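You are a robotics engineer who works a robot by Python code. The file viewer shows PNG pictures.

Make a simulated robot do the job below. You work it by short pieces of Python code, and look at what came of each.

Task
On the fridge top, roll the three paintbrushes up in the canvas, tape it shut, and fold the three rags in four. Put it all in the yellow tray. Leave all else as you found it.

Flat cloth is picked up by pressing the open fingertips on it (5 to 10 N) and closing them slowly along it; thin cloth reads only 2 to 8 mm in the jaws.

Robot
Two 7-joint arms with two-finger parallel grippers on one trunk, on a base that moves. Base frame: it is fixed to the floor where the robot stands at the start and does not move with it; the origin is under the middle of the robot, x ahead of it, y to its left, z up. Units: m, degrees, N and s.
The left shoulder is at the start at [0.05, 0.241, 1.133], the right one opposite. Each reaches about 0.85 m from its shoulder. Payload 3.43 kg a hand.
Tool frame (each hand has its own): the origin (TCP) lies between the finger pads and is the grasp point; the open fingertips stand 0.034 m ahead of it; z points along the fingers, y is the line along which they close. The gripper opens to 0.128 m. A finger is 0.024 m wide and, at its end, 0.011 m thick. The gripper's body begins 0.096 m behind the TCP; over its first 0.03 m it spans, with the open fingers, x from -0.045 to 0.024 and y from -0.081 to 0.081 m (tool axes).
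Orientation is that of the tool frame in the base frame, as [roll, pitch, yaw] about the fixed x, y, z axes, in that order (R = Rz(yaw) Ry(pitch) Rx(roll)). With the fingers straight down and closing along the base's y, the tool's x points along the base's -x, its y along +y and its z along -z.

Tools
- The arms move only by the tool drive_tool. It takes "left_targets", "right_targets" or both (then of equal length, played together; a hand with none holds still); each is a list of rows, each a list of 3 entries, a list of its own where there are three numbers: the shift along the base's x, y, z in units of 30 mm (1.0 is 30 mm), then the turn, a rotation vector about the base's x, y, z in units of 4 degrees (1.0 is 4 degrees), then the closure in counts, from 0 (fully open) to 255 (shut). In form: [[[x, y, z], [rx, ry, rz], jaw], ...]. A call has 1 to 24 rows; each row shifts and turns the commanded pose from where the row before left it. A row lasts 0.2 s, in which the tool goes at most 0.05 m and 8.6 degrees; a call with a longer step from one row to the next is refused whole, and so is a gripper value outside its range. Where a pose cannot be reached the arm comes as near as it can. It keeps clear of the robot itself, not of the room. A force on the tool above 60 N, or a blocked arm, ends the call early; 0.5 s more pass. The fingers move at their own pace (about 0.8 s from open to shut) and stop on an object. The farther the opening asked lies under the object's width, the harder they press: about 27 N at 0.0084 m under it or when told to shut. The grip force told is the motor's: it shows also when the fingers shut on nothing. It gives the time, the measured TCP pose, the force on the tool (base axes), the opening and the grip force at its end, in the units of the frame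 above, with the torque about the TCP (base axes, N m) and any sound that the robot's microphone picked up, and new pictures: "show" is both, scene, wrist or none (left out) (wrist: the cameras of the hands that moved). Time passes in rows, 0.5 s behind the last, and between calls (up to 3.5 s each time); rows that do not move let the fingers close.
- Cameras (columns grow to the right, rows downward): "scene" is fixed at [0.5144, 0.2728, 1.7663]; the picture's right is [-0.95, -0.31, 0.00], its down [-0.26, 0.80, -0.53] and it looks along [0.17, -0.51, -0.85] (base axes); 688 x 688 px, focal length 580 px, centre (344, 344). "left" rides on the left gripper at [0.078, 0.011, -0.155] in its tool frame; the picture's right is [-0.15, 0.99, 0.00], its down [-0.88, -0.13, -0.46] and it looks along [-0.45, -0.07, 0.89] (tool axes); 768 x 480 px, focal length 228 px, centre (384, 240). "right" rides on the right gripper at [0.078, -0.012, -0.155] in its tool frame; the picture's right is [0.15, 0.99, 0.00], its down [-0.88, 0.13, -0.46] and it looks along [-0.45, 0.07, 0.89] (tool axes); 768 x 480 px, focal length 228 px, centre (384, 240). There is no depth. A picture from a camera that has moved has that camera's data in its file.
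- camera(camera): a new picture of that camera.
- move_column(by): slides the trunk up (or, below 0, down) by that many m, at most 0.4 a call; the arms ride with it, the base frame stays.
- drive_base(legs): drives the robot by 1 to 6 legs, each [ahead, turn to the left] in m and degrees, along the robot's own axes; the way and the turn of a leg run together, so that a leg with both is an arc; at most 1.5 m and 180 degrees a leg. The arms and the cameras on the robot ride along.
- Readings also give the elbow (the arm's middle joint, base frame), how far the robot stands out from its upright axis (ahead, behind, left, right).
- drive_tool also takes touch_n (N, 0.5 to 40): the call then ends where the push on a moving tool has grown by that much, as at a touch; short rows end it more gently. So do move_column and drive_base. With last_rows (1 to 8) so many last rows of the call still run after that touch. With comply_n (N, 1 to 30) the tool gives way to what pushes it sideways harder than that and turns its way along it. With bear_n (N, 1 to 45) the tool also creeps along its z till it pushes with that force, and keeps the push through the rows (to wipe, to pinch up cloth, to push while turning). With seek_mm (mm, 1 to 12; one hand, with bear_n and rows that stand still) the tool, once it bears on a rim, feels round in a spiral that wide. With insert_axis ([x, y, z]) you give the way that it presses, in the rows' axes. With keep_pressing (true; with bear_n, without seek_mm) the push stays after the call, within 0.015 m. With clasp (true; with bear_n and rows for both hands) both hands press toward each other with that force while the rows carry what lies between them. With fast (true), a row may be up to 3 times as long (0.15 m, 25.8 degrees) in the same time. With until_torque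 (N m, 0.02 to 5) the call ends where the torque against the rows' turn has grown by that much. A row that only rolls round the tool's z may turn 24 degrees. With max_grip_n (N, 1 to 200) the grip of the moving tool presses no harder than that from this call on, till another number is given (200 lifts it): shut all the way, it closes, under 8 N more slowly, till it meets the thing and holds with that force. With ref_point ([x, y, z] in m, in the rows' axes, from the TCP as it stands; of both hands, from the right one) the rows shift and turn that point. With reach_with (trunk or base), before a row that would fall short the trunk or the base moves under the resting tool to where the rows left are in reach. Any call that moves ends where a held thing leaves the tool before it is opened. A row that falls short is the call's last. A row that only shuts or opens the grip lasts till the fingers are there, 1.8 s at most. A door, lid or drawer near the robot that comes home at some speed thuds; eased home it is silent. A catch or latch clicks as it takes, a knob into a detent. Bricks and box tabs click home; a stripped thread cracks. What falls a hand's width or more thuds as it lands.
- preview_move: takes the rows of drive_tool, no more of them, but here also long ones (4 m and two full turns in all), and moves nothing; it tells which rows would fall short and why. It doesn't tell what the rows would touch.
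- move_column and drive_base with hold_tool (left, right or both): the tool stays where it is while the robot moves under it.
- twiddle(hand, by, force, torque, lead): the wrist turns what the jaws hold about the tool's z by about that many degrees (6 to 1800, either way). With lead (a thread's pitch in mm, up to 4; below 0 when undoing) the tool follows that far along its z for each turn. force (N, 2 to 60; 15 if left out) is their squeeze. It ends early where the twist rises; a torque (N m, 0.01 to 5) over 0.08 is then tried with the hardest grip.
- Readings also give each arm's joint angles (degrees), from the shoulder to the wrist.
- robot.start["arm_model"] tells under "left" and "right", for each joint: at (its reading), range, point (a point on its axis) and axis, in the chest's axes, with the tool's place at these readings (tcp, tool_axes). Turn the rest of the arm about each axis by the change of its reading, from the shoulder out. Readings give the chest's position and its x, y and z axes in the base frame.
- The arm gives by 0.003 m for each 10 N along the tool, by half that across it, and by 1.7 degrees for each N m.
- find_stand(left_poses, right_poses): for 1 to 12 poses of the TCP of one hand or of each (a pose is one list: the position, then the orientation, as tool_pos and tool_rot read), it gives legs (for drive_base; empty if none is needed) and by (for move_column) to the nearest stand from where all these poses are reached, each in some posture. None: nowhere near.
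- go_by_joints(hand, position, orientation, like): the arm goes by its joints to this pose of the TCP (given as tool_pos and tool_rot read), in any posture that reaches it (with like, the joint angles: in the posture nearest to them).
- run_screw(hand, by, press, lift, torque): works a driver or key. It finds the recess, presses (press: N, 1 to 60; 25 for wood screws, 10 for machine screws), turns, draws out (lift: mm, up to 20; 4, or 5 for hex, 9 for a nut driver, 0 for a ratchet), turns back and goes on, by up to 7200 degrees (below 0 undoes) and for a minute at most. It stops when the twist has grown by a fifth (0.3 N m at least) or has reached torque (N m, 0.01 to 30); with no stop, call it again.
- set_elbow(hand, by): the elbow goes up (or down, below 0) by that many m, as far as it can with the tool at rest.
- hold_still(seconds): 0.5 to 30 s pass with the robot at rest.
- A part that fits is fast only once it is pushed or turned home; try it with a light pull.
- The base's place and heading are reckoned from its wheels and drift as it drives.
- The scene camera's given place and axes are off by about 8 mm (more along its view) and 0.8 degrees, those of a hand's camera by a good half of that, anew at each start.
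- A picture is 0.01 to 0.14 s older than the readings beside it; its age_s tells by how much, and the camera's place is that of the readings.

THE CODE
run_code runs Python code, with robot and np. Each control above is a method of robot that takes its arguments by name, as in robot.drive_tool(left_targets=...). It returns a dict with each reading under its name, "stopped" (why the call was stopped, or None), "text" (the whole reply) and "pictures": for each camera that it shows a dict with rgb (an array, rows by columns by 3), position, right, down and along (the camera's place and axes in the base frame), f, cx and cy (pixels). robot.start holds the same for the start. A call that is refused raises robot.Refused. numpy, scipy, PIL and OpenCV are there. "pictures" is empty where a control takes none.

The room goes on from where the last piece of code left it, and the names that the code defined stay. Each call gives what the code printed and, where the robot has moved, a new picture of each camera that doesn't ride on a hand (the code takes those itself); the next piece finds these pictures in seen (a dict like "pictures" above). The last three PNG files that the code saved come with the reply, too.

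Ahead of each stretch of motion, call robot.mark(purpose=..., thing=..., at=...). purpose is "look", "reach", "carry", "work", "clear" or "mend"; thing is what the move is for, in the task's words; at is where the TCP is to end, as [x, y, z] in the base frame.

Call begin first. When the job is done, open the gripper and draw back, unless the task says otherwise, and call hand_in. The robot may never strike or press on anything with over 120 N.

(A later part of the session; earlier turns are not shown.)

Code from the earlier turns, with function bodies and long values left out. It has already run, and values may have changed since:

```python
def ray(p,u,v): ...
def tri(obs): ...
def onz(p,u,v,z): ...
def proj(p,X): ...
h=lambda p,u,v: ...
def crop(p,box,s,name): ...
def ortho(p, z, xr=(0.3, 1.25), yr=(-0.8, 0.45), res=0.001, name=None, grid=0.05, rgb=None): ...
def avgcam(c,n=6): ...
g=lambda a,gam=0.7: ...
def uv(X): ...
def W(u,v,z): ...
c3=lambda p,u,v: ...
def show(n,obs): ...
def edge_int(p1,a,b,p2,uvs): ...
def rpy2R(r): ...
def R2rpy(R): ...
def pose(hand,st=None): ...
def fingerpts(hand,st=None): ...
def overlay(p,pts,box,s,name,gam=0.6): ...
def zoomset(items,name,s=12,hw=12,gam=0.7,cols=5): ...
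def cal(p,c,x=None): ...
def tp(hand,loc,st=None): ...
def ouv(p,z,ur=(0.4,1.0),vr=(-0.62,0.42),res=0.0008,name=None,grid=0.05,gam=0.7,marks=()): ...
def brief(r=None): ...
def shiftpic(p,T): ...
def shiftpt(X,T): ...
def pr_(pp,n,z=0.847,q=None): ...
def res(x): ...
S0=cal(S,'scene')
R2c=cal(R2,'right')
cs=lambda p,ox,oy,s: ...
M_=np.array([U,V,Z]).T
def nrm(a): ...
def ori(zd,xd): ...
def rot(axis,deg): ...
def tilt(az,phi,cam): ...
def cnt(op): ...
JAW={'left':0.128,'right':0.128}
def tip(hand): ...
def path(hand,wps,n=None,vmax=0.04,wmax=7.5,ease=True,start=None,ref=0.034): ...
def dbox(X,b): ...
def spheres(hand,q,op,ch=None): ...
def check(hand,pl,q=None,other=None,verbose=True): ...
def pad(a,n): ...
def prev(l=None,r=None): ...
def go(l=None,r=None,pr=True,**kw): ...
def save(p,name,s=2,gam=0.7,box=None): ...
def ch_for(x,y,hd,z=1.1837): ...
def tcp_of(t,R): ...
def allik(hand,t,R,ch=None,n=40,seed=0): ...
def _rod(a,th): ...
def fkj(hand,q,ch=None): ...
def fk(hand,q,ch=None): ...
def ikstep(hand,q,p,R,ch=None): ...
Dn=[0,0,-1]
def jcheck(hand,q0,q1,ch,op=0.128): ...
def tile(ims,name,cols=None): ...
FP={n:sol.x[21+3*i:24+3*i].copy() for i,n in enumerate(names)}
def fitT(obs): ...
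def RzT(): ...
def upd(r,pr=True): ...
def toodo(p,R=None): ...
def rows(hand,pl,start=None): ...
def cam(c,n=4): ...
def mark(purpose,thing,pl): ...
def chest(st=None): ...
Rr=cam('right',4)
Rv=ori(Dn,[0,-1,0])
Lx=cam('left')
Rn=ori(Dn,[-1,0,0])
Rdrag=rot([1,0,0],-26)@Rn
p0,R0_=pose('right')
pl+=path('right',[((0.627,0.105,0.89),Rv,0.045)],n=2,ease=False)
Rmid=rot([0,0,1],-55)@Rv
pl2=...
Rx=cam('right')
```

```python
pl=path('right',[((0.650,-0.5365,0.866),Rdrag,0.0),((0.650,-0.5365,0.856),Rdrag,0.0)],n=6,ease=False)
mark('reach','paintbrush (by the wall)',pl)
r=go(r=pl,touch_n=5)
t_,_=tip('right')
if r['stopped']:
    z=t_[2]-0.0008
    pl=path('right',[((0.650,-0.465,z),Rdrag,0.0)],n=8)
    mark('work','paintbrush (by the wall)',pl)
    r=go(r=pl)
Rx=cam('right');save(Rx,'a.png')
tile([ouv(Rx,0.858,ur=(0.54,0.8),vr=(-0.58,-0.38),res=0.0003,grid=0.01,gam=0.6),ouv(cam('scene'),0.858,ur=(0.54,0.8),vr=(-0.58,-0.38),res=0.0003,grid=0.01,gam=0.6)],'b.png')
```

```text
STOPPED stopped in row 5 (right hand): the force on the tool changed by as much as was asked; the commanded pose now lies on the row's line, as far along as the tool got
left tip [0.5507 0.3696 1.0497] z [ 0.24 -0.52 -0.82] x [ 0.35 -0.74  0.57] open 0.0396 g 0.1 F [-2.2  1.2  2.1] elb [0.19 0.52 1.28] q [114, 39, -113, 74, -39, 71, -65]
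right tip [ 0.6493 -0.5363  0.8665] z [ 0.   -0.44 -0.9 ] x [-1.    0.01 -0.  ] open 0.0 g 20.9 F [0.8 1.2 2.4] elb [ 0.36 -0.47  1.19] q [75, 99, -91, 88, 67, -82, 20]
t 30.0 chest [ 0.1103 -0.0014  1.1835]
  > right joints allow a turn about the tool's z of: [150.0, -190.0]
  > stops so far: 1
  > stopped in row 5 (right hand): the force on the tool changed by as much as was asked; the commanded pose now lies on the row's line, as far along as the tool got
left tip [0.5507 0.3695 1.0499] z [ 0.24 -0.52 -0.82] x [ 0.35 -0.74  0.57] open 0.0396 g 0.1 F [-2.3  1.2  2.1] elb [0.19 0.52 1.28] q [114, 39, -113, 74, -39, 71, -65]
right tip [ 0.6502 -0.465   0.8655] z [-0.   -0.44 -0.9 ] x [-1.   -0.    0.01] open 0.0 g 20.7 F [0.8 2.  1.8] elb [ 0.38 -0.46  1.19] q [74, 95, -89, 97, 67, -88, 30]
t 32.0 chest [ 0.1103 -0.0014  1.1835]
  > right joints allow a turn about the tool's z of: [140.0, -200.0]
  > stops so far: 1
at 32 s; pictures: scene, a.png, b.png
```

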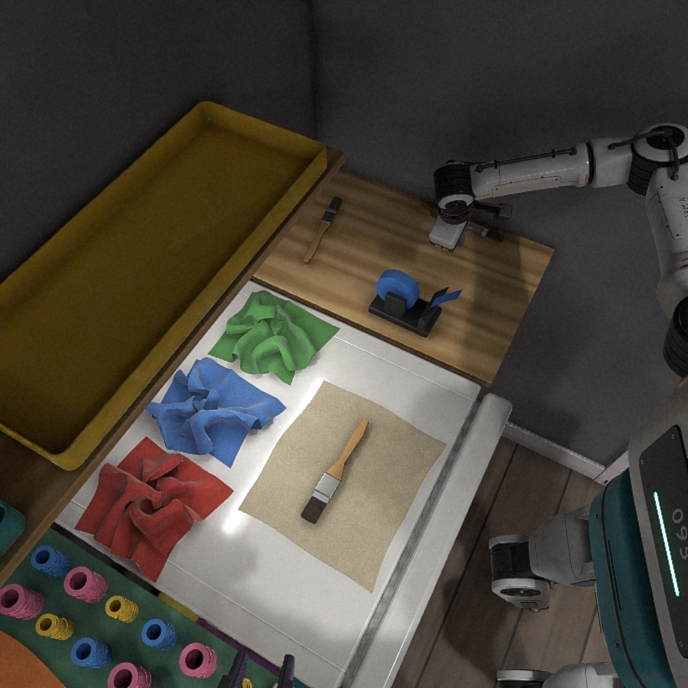

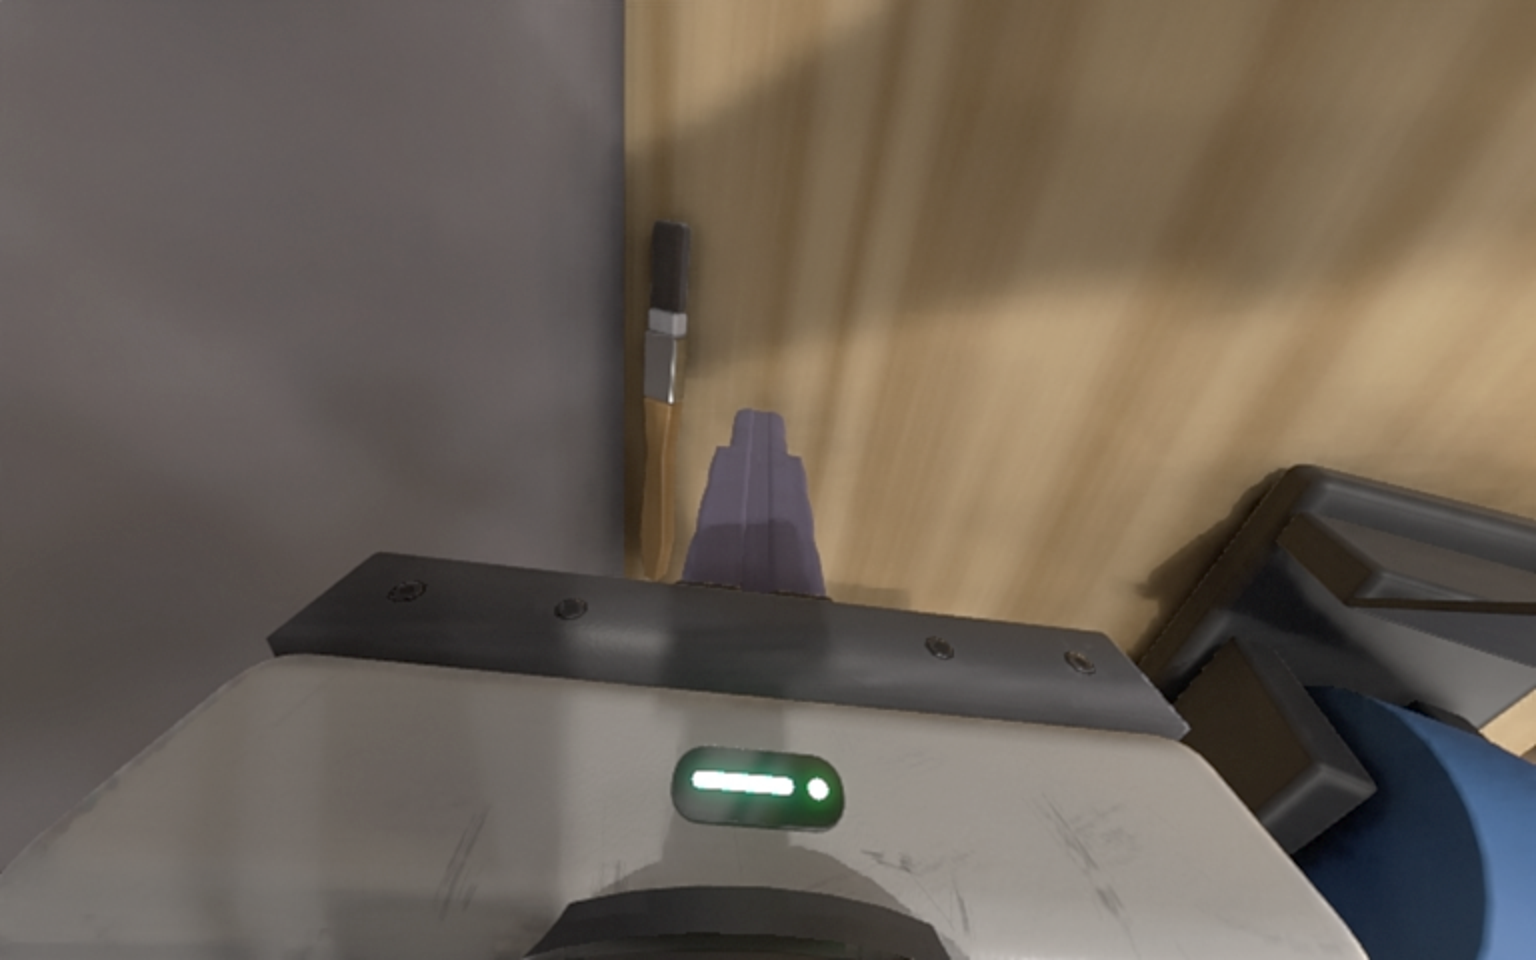

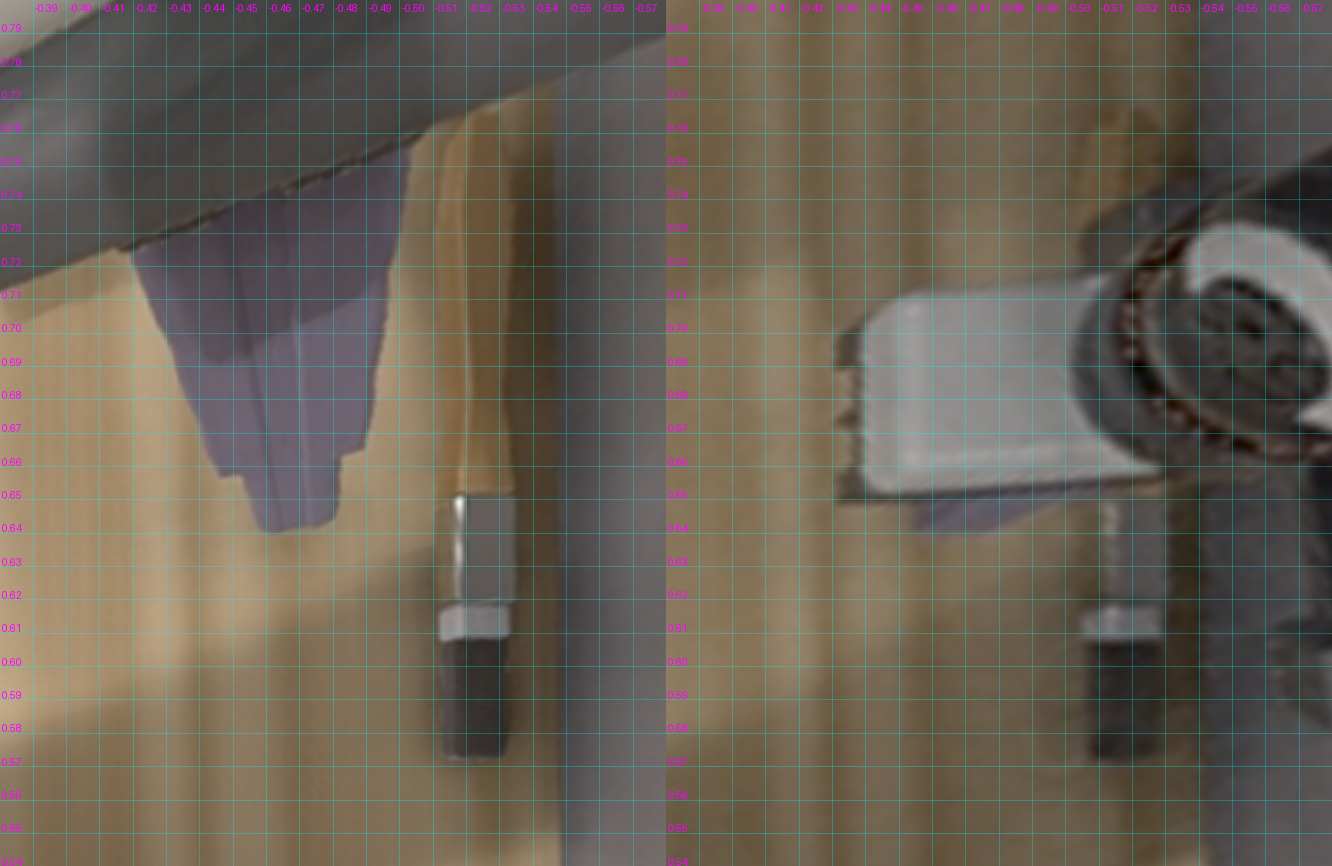

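```python
# right gripper as the left camera saw it when the first brush was set down
Rp=ori([0,-0.01,-1],[0,-1,0.01]);pp=tcp_of((0.6268,0.1151,0.8511),Rp)
save(Lx,'a.png',s=10,box=(325,0,460,90))
for nm,px in(('rail far low',(683,92)),('rail near low',(863,131)),('rail far top',(680,66)),('rail near top',(868,104)),('housing far',(671,30)),('housing near',(886,72))):
    oo,d=ray(Lx,px[0]/2,px[1]/2);oo=Rp.T@(oo-pp);d=Rp.T@d
    print(nm,[(oo+d*(xx-oo[0])/d[0]).round(4) for xx in(-0.02,-0.024)])
for nm,px in(('rail -y lo',(378,552)),('rail -y hi',(268,638)),('rail +y lo',(1103,632)),('rail +y hi',(1187,727))):
    oo,d=ray(Rx,px[0]/2,px[1]/2);p,R=pose('right');oo=R.T@(oo-p);d=R.T@d
    print(nm,[(oo+d*(xx-oo[0])/d[0]).round(4) for xx in(0.02,0.024)],(oo+d*(-0.096-oo[2])/d[2]).round(4))
save(Rx,'b.png',s=8,box=(290,90,420,300))
```

```text
rail far low [array([-0.02  , -0.0669, -0.0917]), array([-0.024 , -0.0642, -0.0958])]
rail near low [array([-0.02  ,  0.0637, -0.0916]), array([-0.024 ,  0.0644, -0.0958])]
rail far top [array([-0.02  , -0.0635, -0.1103]), array([-0.024 , -0.0609, -0.1142])]
rail near top [array([-0.02  ,  0.0646, -0.1111]), array([-0.024 ,  0.0653, -0.115 ])]
housing far [array([-0.02  , -0.063 , -0.1321]), array([-0.024 , -0.0604, -0.1357])]
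housing near [array([-0.02  ,  0.0724, -0.1326]), array([-0.024 ,  0.073 , -0.1361])]
rail -y lo [array([ 0.02  , -0.0657, -0.0915]), array([ 0.024 , -0.0615, -0.0961])] [ 0.0239 -0.0616 -0.096 ]
rail -y hi [array([ 0.02  , -0.0658, -0.1106]), array([ 0.024 , -0.0616, -0.1138])] [ 0.0018 -0.0851 -0.096 ]
rail +y lo [array([ 0.02  ,  0.0654, -0.0913]), array([ 0.024 ,  0.0602, -0.0959])] [ 0.0241  0.06   -0.096 ]
rail +y hi [array([ 0.02  ,  0.0657, -0.1105]), array([ 0.024 ,  0.0604, -0.1137])] [ 0.002   0.0894 -0.096 ]
at 32 s; pictures: a.png, b.png
```

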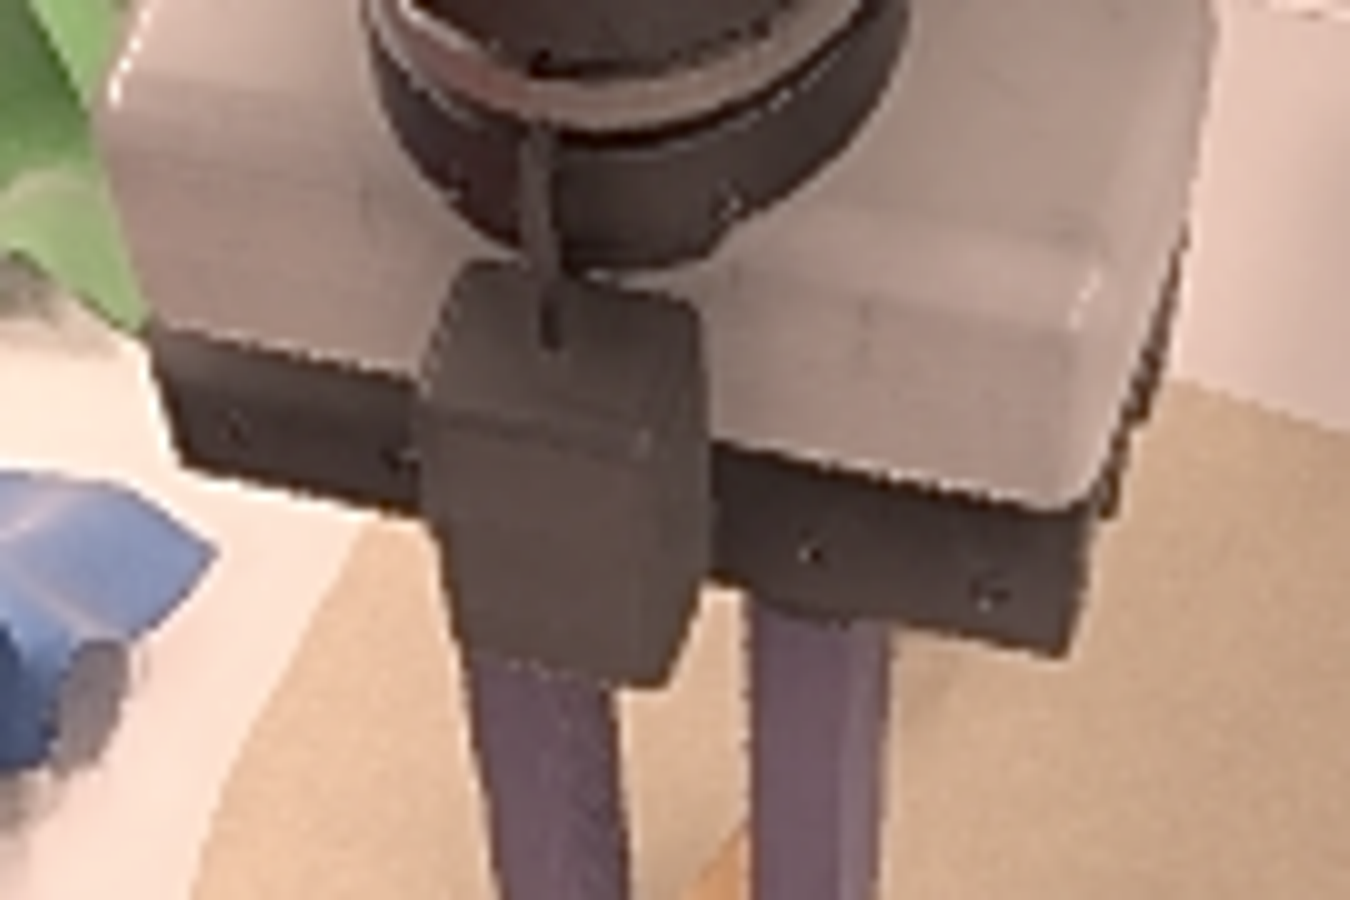

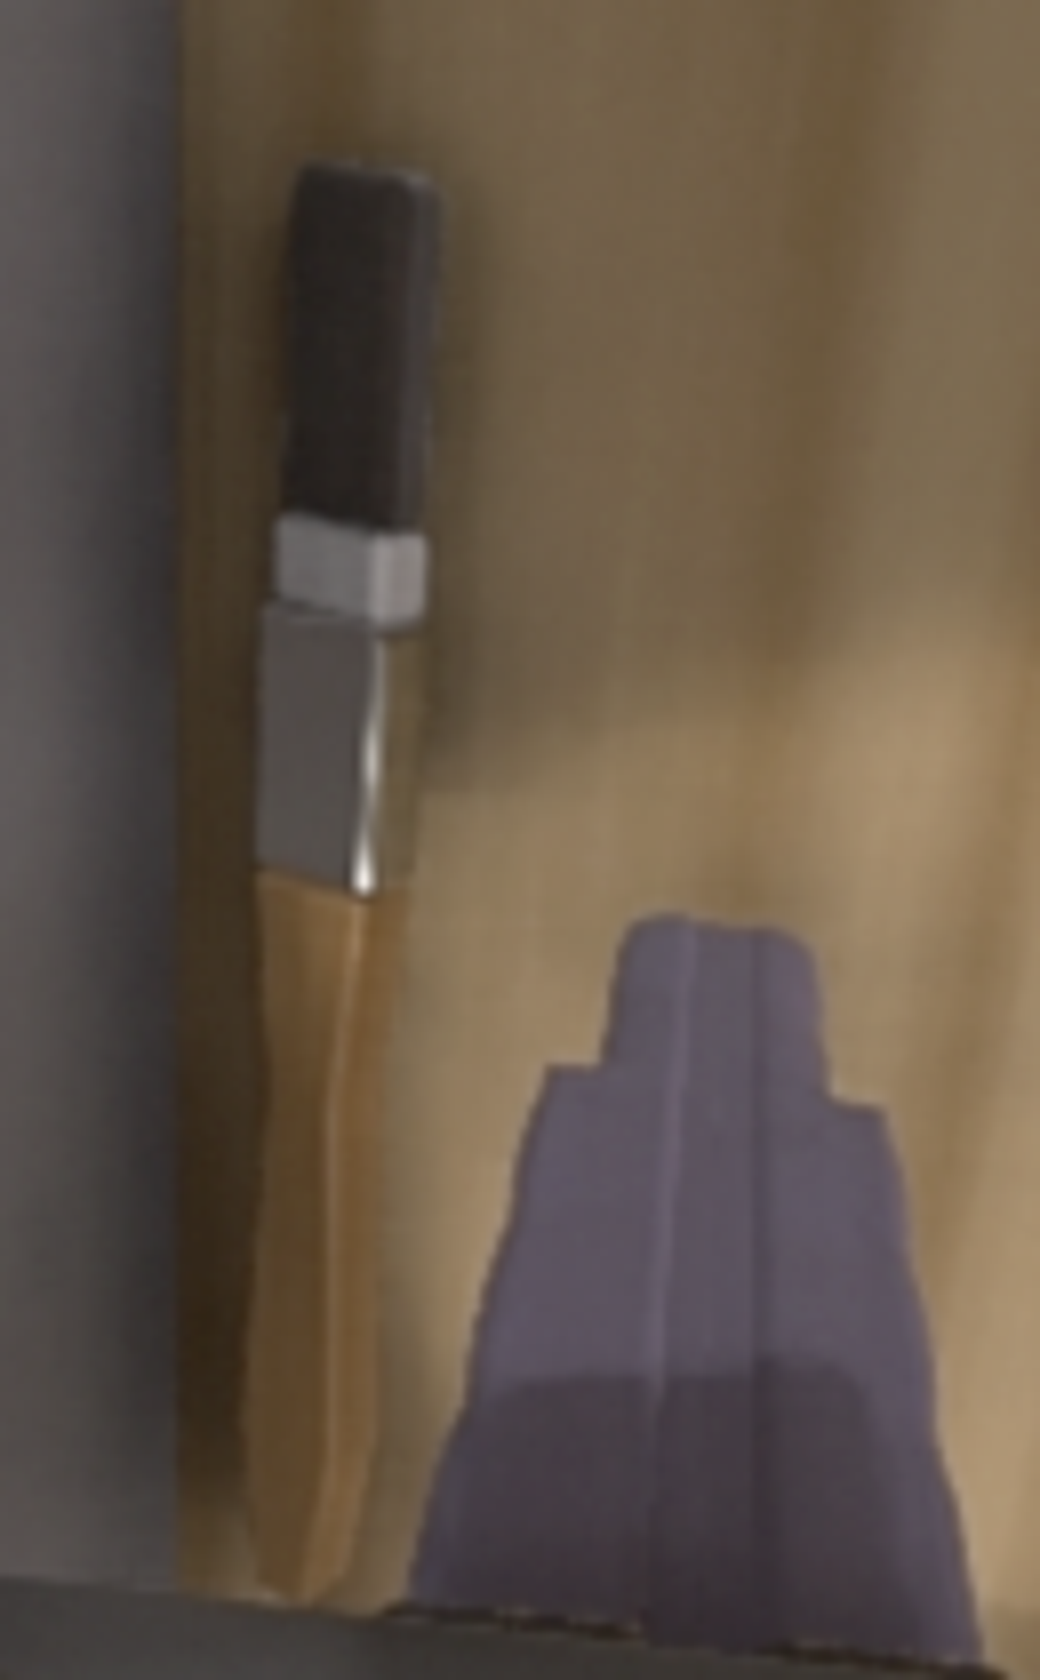

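```python
Rg3=rot([1,0,0],-17)@Rn
pl=path('right',[((0.668,-0.495,0.877),rot([1,0,0],-21)@Rn,0.019),((0.685,-0.525,0.870),Rg3,0.019)],n=7)
mark('mend','paintbrush (by the wall)',pl)
r=go(r=pl)
Rx=cam('right');save(Rx,'a.png',s=8,box=(320,60,460,260))
ouv(Rx,0.858,ur=(0.56,0.76),vr=(-0.58,-0.46),res=0.0002,grid=0.01,gam=0.6,name='b.png')
```

```text
left tip [0.5508 0.3696 1.0498] z [ 0.24 -0.52 -0.82] x [ 0.35 -0.74  0.57] open 0.0396 g 0.1 F [-2.5  1.2  2.2] elb [0.19 0.52 1.28] q [114, 39, -113, 74, -39, 71, -65]
right tip [ 0.6848 -0.5255  0.87  ] z [ 0.   -0.29 -0.96] x [-1.  0. -0.] open 0.0193 g 0.0 F [-0.4  0.2  1.8] elb [ 0.39 -0.46  1.18] q [75, 94, -87, 75, 77, -81, 10]
t 33.9 chest [ 0.1104 -0.0014  1.1835]
  > right joints allow a turn about the tool's z of: [160.0, -180.0]
  > stops so far: 1
at 34 s; pictures: scene, a.png, b.png
```

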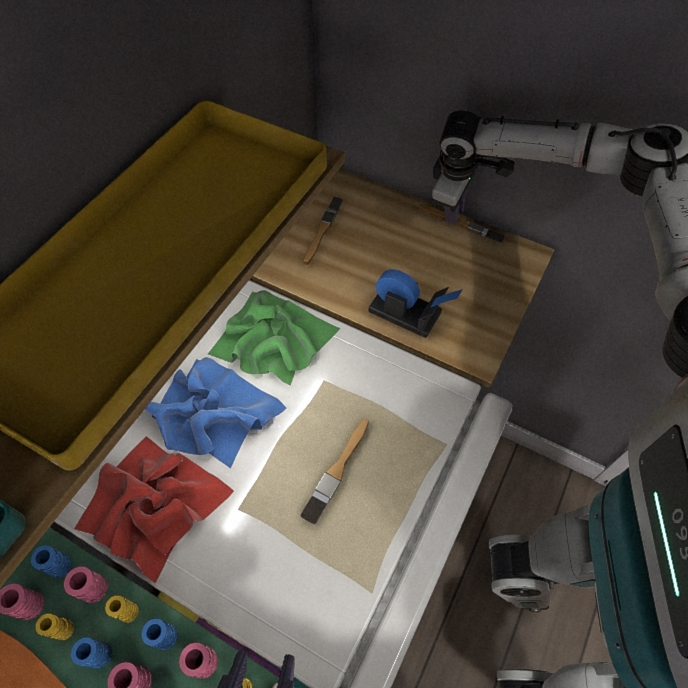

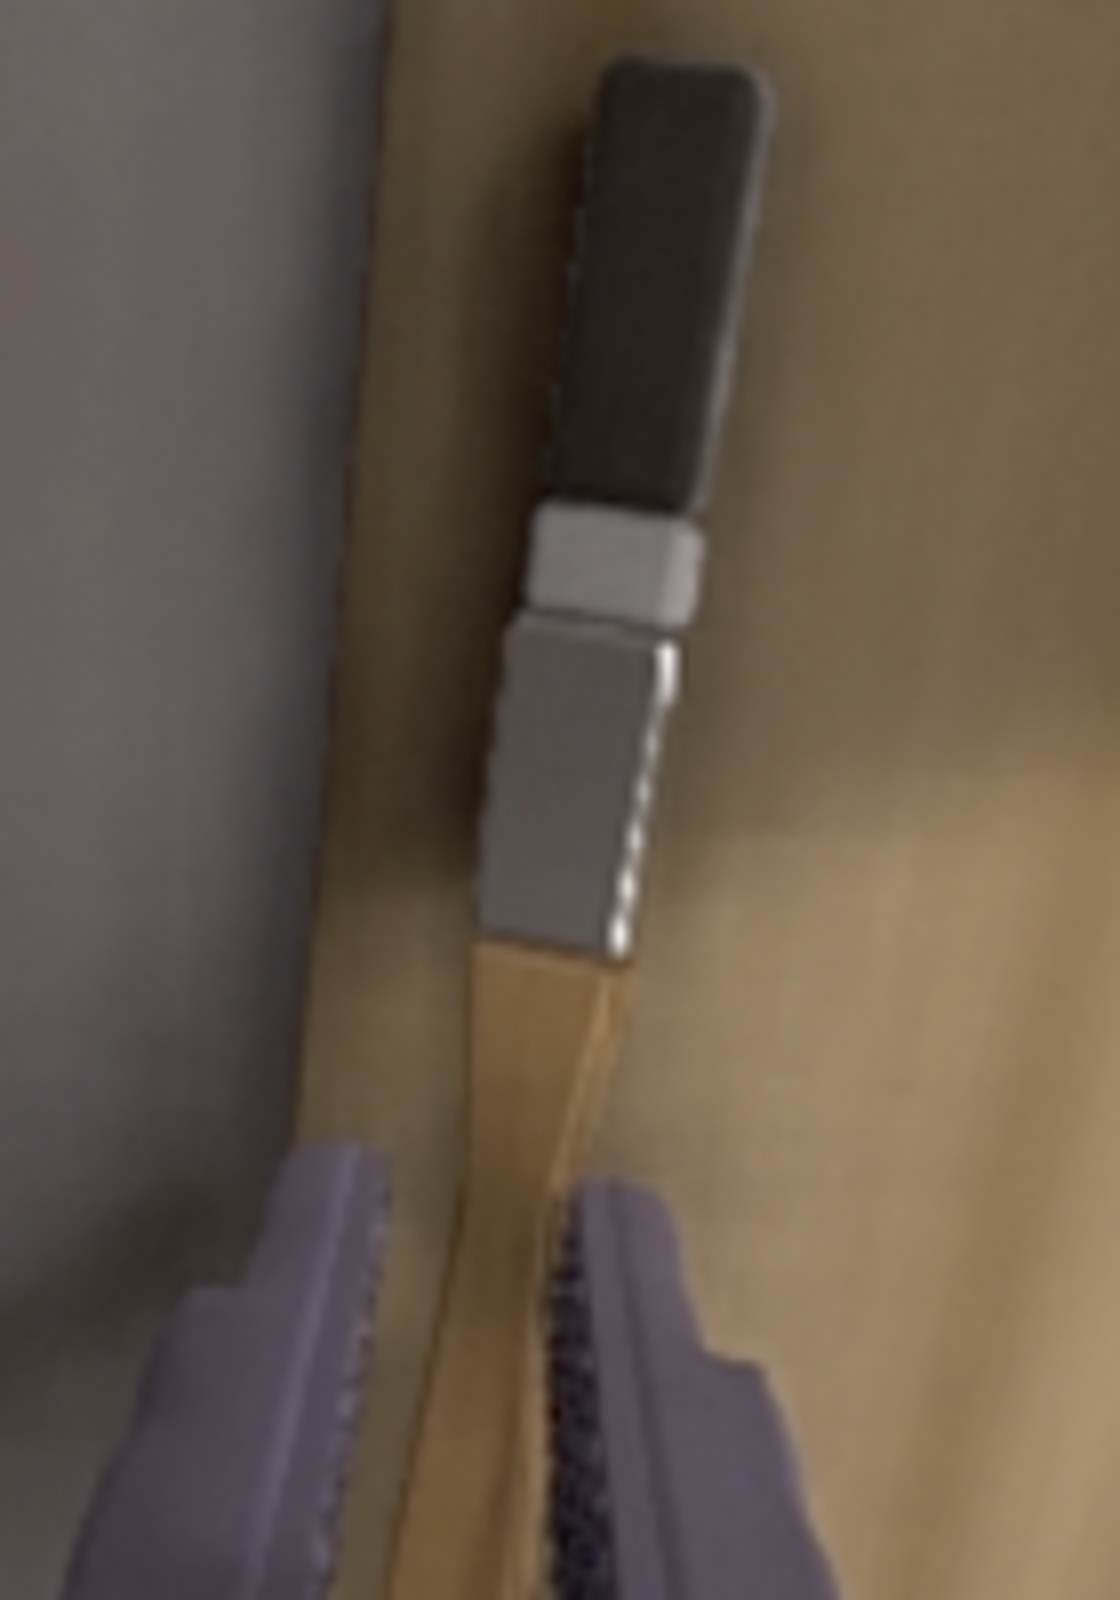

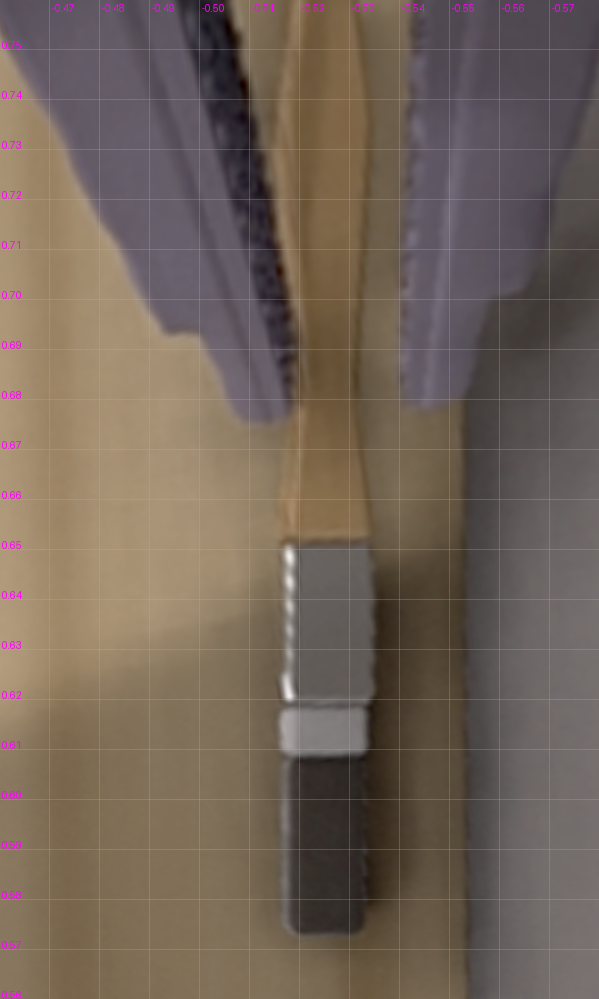

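```python
pl=path('right',[((0.686,-0.526,0.8505),Rg3,0.019)],n=5)
mark('reach','paintbrush (by the wall)',pl)
r=go(r=pl)
p_,R__=pl[-1][:2]
t_,_=tip('right')
if t_[2]<0.854:
    pl=path('right',[((0.686,-0.526,0.8500),Rg3,0.0)],n=1,ease=False);pl=[(pl[0][0],Rg3,0.0)]*4
    r=go(r=pl,max_grip_n=18)
Rx=cam('right');save(Rx,'a.png',s=6,box=(320,40,460,260))
```

```text
left tip [0.549  0.3715 1.0491] z [ 0.24 -0.52 -0.82] x [ 0.35 -0.74  0.58] open 0.0396 g 0.2 F [-1.8  0.7  2.2] elb [0.19 0.52 1.28] q [114, 39, -113, 75, -39, 71, -65]
right tip [ 0.6863 -0.5222  0.8592] z [ 0.   -0.29 -0.96] x [-1.  0. -0.] open 0.0203 g 2.1 F [ 1.2 -0.4  3.4] elb [ 0.4  -0.46  1.18] q [74, 93, -88, 74, 78, -79, 9]
t 35.3 chest [1.0890e-01 9.0000e-04 1.1835e+00]
  > right joints allow a turn about the tool's z of: [160.0, -180.0]
  > stops so far: 1
at 35 s; pictures: scene, a.png
```

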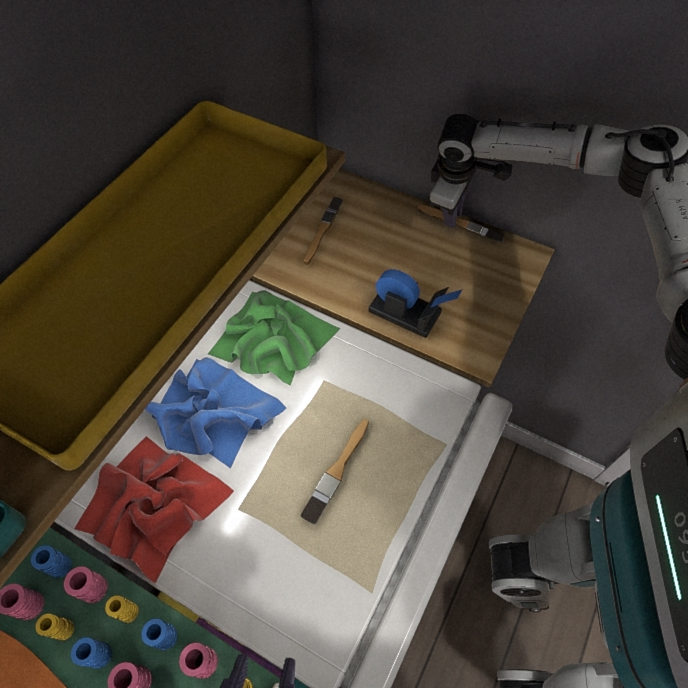

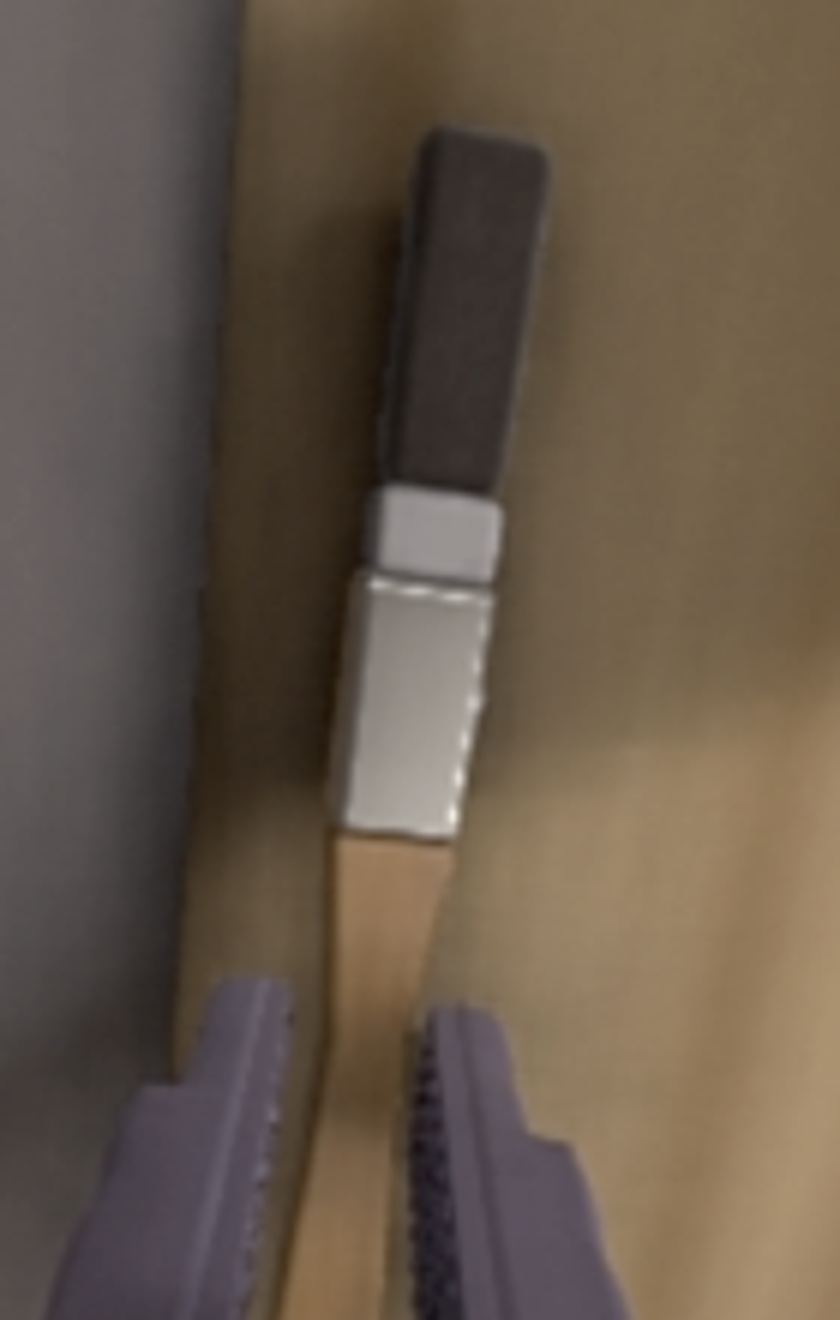

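```python
r=robot.camera(camera='right');print(r['text'])
r=upd(robot.hold_still(seconds=0.5));print(r['text'])
Rx=cam('right');save(Rx,'a.png',s=6,box=(320,40,460,260))
save(cam('scene',8),'b.png',s=8,gam=0.5,box=(400,150,530,260))
```

```text
taken
left tip [0.5498 0.3704 1.0501] z [ 0.24 -0.52 -0.82] x [ 0.35 -0.74  0.57] open 0.0396 g 0.0 F [-0.5  0.3  1.3] elb [0.19 0.52 1.28] q [114, 39, -113, 74, -39, 71, -65]
right tip [ 0.6858 -0.5235  0.8556] z [-0.   -0.28 -0.96] x [-1.  0.  0.] open 0.0192 g 0.0 F [-2.8  2.2 13.2] elb [ 0.39 -0.46  1.18] q [73, 93, -88, 74, 78, -78, 9]
t 35.9 chest [ 1.0940e-01 -2.0000e-04  1.1835e+00]
  > stops so far: 1
clock: 35.9
left_tool_pos: [0.6052, 0.2838, 1.0779]
left_tool_rot: [179.9, -35.1, -75.2]
left_force: [-0.4, 0.4, 1.3]
left_mean force: [-0.39, 0.31, 1.34]
left_moment: [0.04, -0.13, 0.29]
left_opening: 0.0396
left_grasp_force: 0.0
left_joint angles: [113.6, 39.1, -113.2, 74.5, -39.1, 70.8, -64.9]
left_elbow: [0.279, 0.48, 1.277]
right_tool_pos: [0.5846, -0.6294, 0.8882]
right_tool_rot: [-163.6, 0.0, 169.5]
right_force: [-2.3, 2.7, 13.2]
right_mean force: [-2.11, 2.77, 13.09]
right_moment: [0.37, -0.12, -0.03]
right_opening: 0.0192
right_grasp_force: 0.0
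right_joint angles: [73.3, 92.7, -87.9, 73.5, 78.4, -78.5, 9.3]
right_elbow: [0.308, -0.52, 1.183]
trunk travel left (down, up): [-0.355, 0.046]
robot x, y, heading: [0.1106, -0.0005, 14.8]
stands out: [0.61, 0.28, 0.5, 0.77]
chest position: [0.112, -0.0003, 1.1835]
chest axes: [[0.9663, 0.2576, 0.0007], [-0.2576, 0.9663, -0.0016], [-0.0011, 0.0014, 1.0]]
stops so far: 1
at 36 s; pictures: scene, a.png, b.png
```

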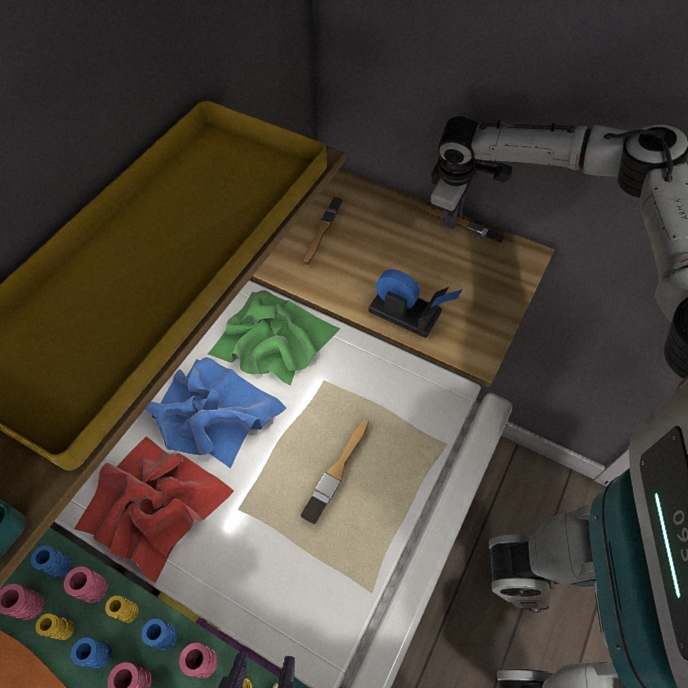

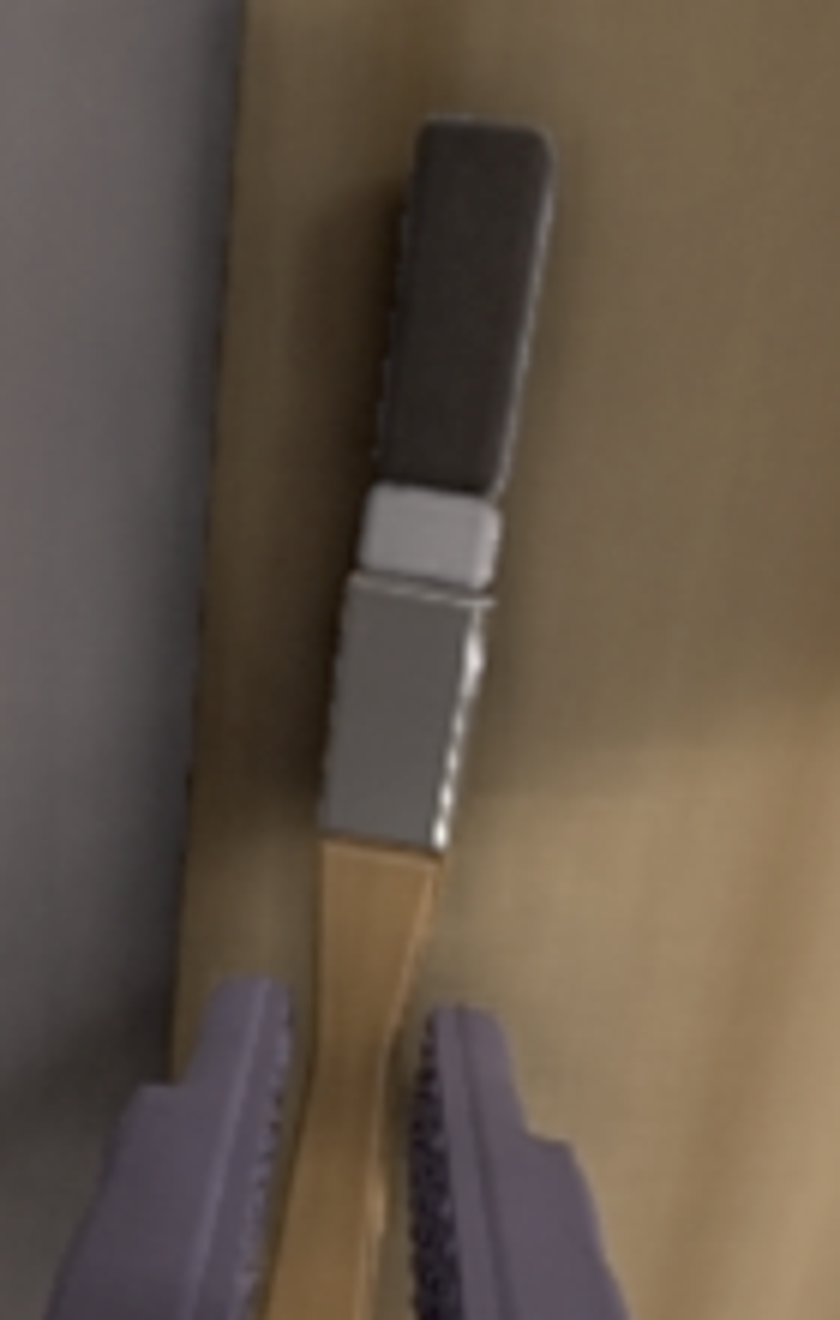

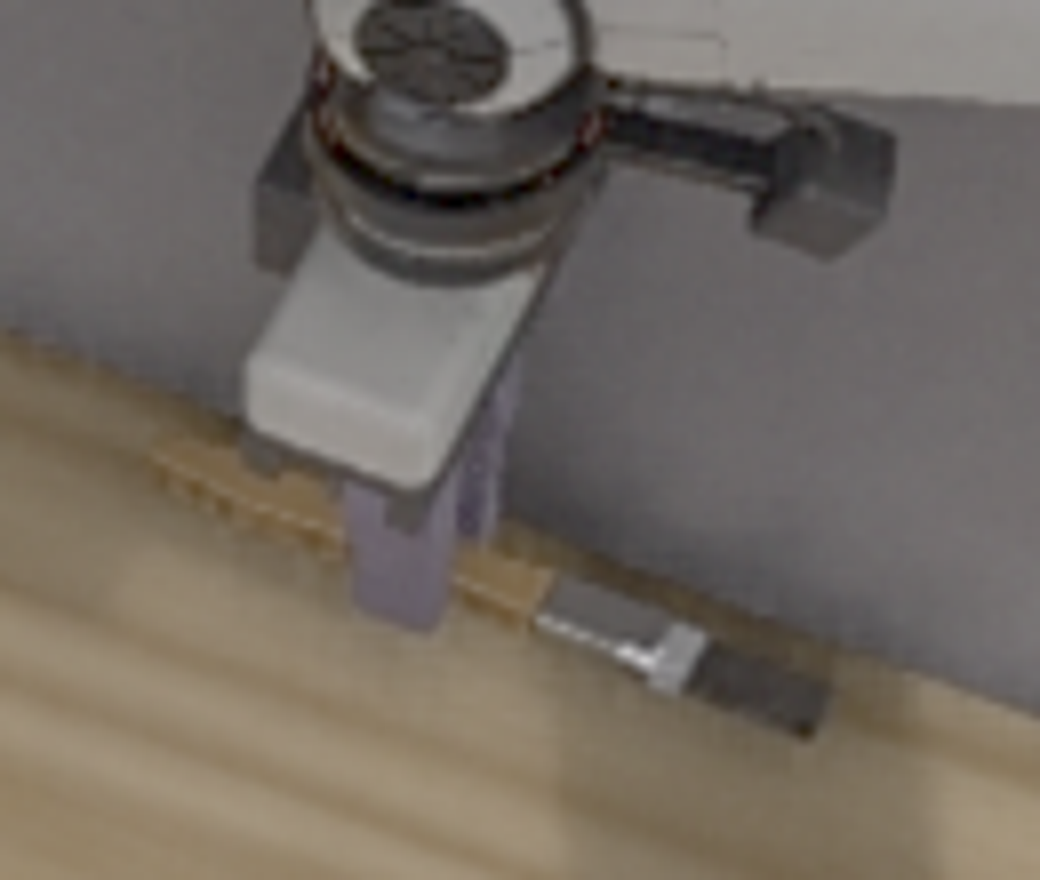

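```python
CMD={'left':pose('left'),'right':(tcp_of((0.686,-0.526,0.8505),Rg3),Rg3)}
def ctip(hand):
    p,R=CMD[hand]; return M_.T@(p+0.034*R[:,2]),R
_path=path
def path(hand,wps,start=None,**k): return _path(hand,wps,start=start or (*ctip(hand),JAW[hand]),**k)
_rows=rows
def rows(hand,pl,start=None): return _rows(hand,pl,start=start or CMD[hand])
def sync(*hs):
    for h_ in hs or('left','right'): CMD[h_]=pose(h_)
def go(l=None,r=None,pr=True,**kw):
    n=max(len(l or []),len(r or []));rl=rows('left',pad(l,n)) if l else None;rr=rows('right',pad(r,n)) if r else None
    for i in range(0,n,24):
        k=dict(kw)
        if rl:k['left_targets']=rl[i:i+24]
        if rr:k['right_targets']=rr[i:i+24]
        res_=upd(robot.drive_tool(**k),pr=False)
        if res_.get('stopped'):break
    for h_,x in(('left',l),('right',r)):
        if x:
            JAW[h_]=x[-1][2]
            CMD[h_]=pose(h_) if(res_.get('stopped') or 'bear_n' in kw or 'comply_n' in kw) else x[-1][:2]
    if pr:brief(res_)
    return res_
def at(t,R,op): return (tcp_of(t,R),R,op)
pl=[at((0.686,-0.5245,0.854),Rg3,0.019),at((0.686,-0.5245,0.8538),Rg3,0.0)]+[at((0.686,-0.5245,0.8538),Rg3,0.0)]*4
mark('reach','paintbrush (by the wall)',pl)
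r=go(r=pl,max_grip_n=20)
Rx=cam('right');save(Rx,'a.png',s=6,box=(320,40,460,260))
```

```text
left tip [0.5504 0.3699 1.0499] z [ 0.24 -0.52 -0.82] x [ 0.35 -0.74  0.57] open 0.0396 g 0.1 F [-0.8  0.1  1.7] elb [0.19 0.52 1.28] q [114, 39, -113, 74, -39, 71, -65]
right tip [ 0.686  -0.5236  0.8558] z [-0.01 -0.29 -0.96] x [-1.    0.    0.01] open 0.0181 g 15.5 F [-0.7  1.3  6.8] elb [ 0.4  -0.46  1.18] q [73, 93, -88, 74, 78, -79, 9]
t 37.8 chest [ 1.0990e-01 -9.0000e-04  1.1836e+00]
  > right joints allow a turn about the tool's z of: [160.0, -180.0]
  > stops so far: 1
at 38 s; pictures: scene, a.png
```

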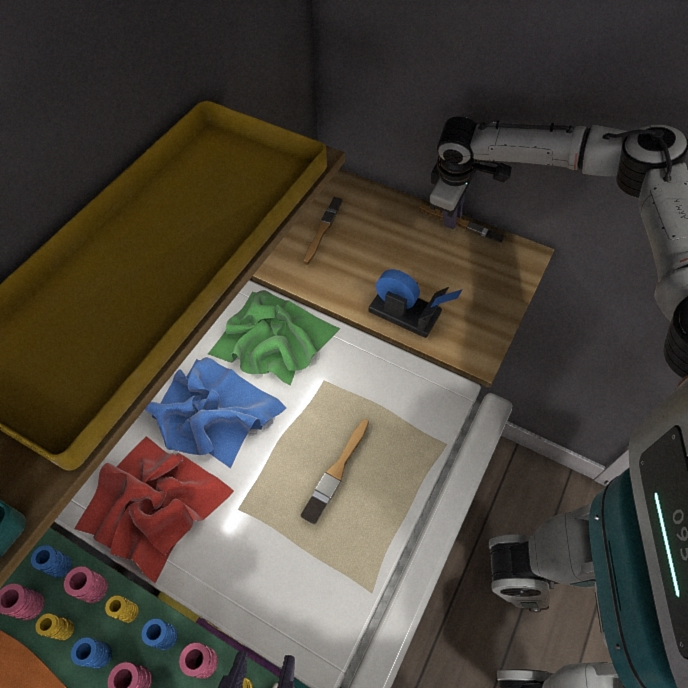

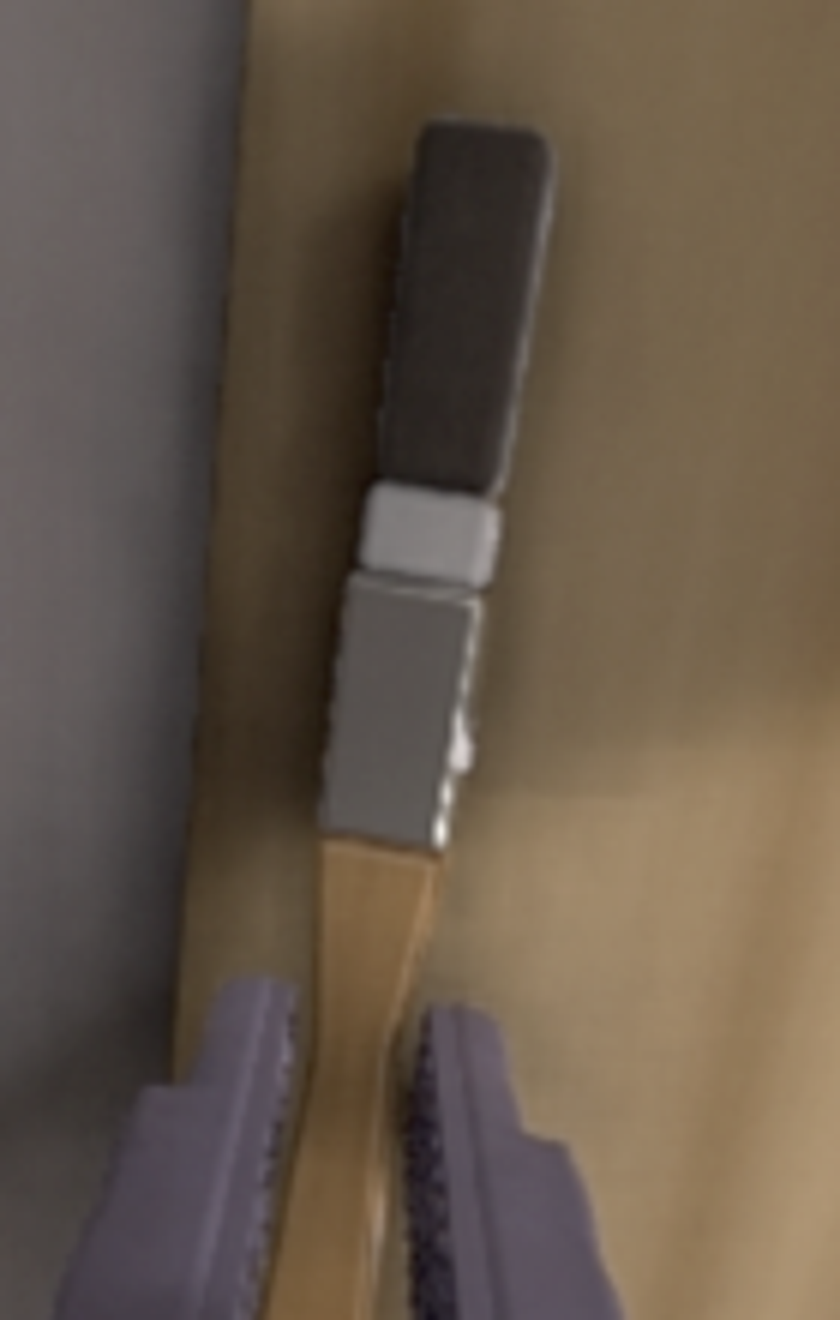

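```python
pl=path('right',[((0.686,-0.505,0.864),Rg3,0.0),((0.684,-0.455,0.89),rot([0,0,1],6)@rot([1,0,0],-13)@Rn,0.0)],n=6)
mark('carry','paintbrush (by the wall)',pl)
r=go(r=pl,max_grip_n=200)
Rx=cam('right');save(Rx,'a.png',s=6,box=(320,40,460,260))
ouv(cam('scene',6),0.86,ur=(0.47,0.78),vr=(-0.08,0.24),res=0.0004,grid=0.02,name='b.png')
```

```text
left tip [0.5509 0.3695 1.0498] z [ 0.24 -0.52 -0.82] x [ 0.35 -0.74  0.57] open 0.0396 g 0.1 F [-1.2 -0.   1.7] elb [0.19 0.52 1.28] q [114, 39, -113, 74, -39, 71, -65]
right tip [ 0.684  -0.4551  0.8901] z [ 0.02 -0.23 -0.97] x [-0.99 -0.1   0.01] open 0.0173 g 26.7 F [ 0.5 -0.9  1.1] elb [ 0.39 -0.46  1.19] q [76, 94, -82, 86, 79, -86, 12]
t 39.4 chest [ 0.1105 -0.0014  1.1835]
  > right joints allow a turn about the tool's z of: [160.0, -180.0]
  > stops so far: 1
at 39 s; pictures: scene, a.png, b.png
```

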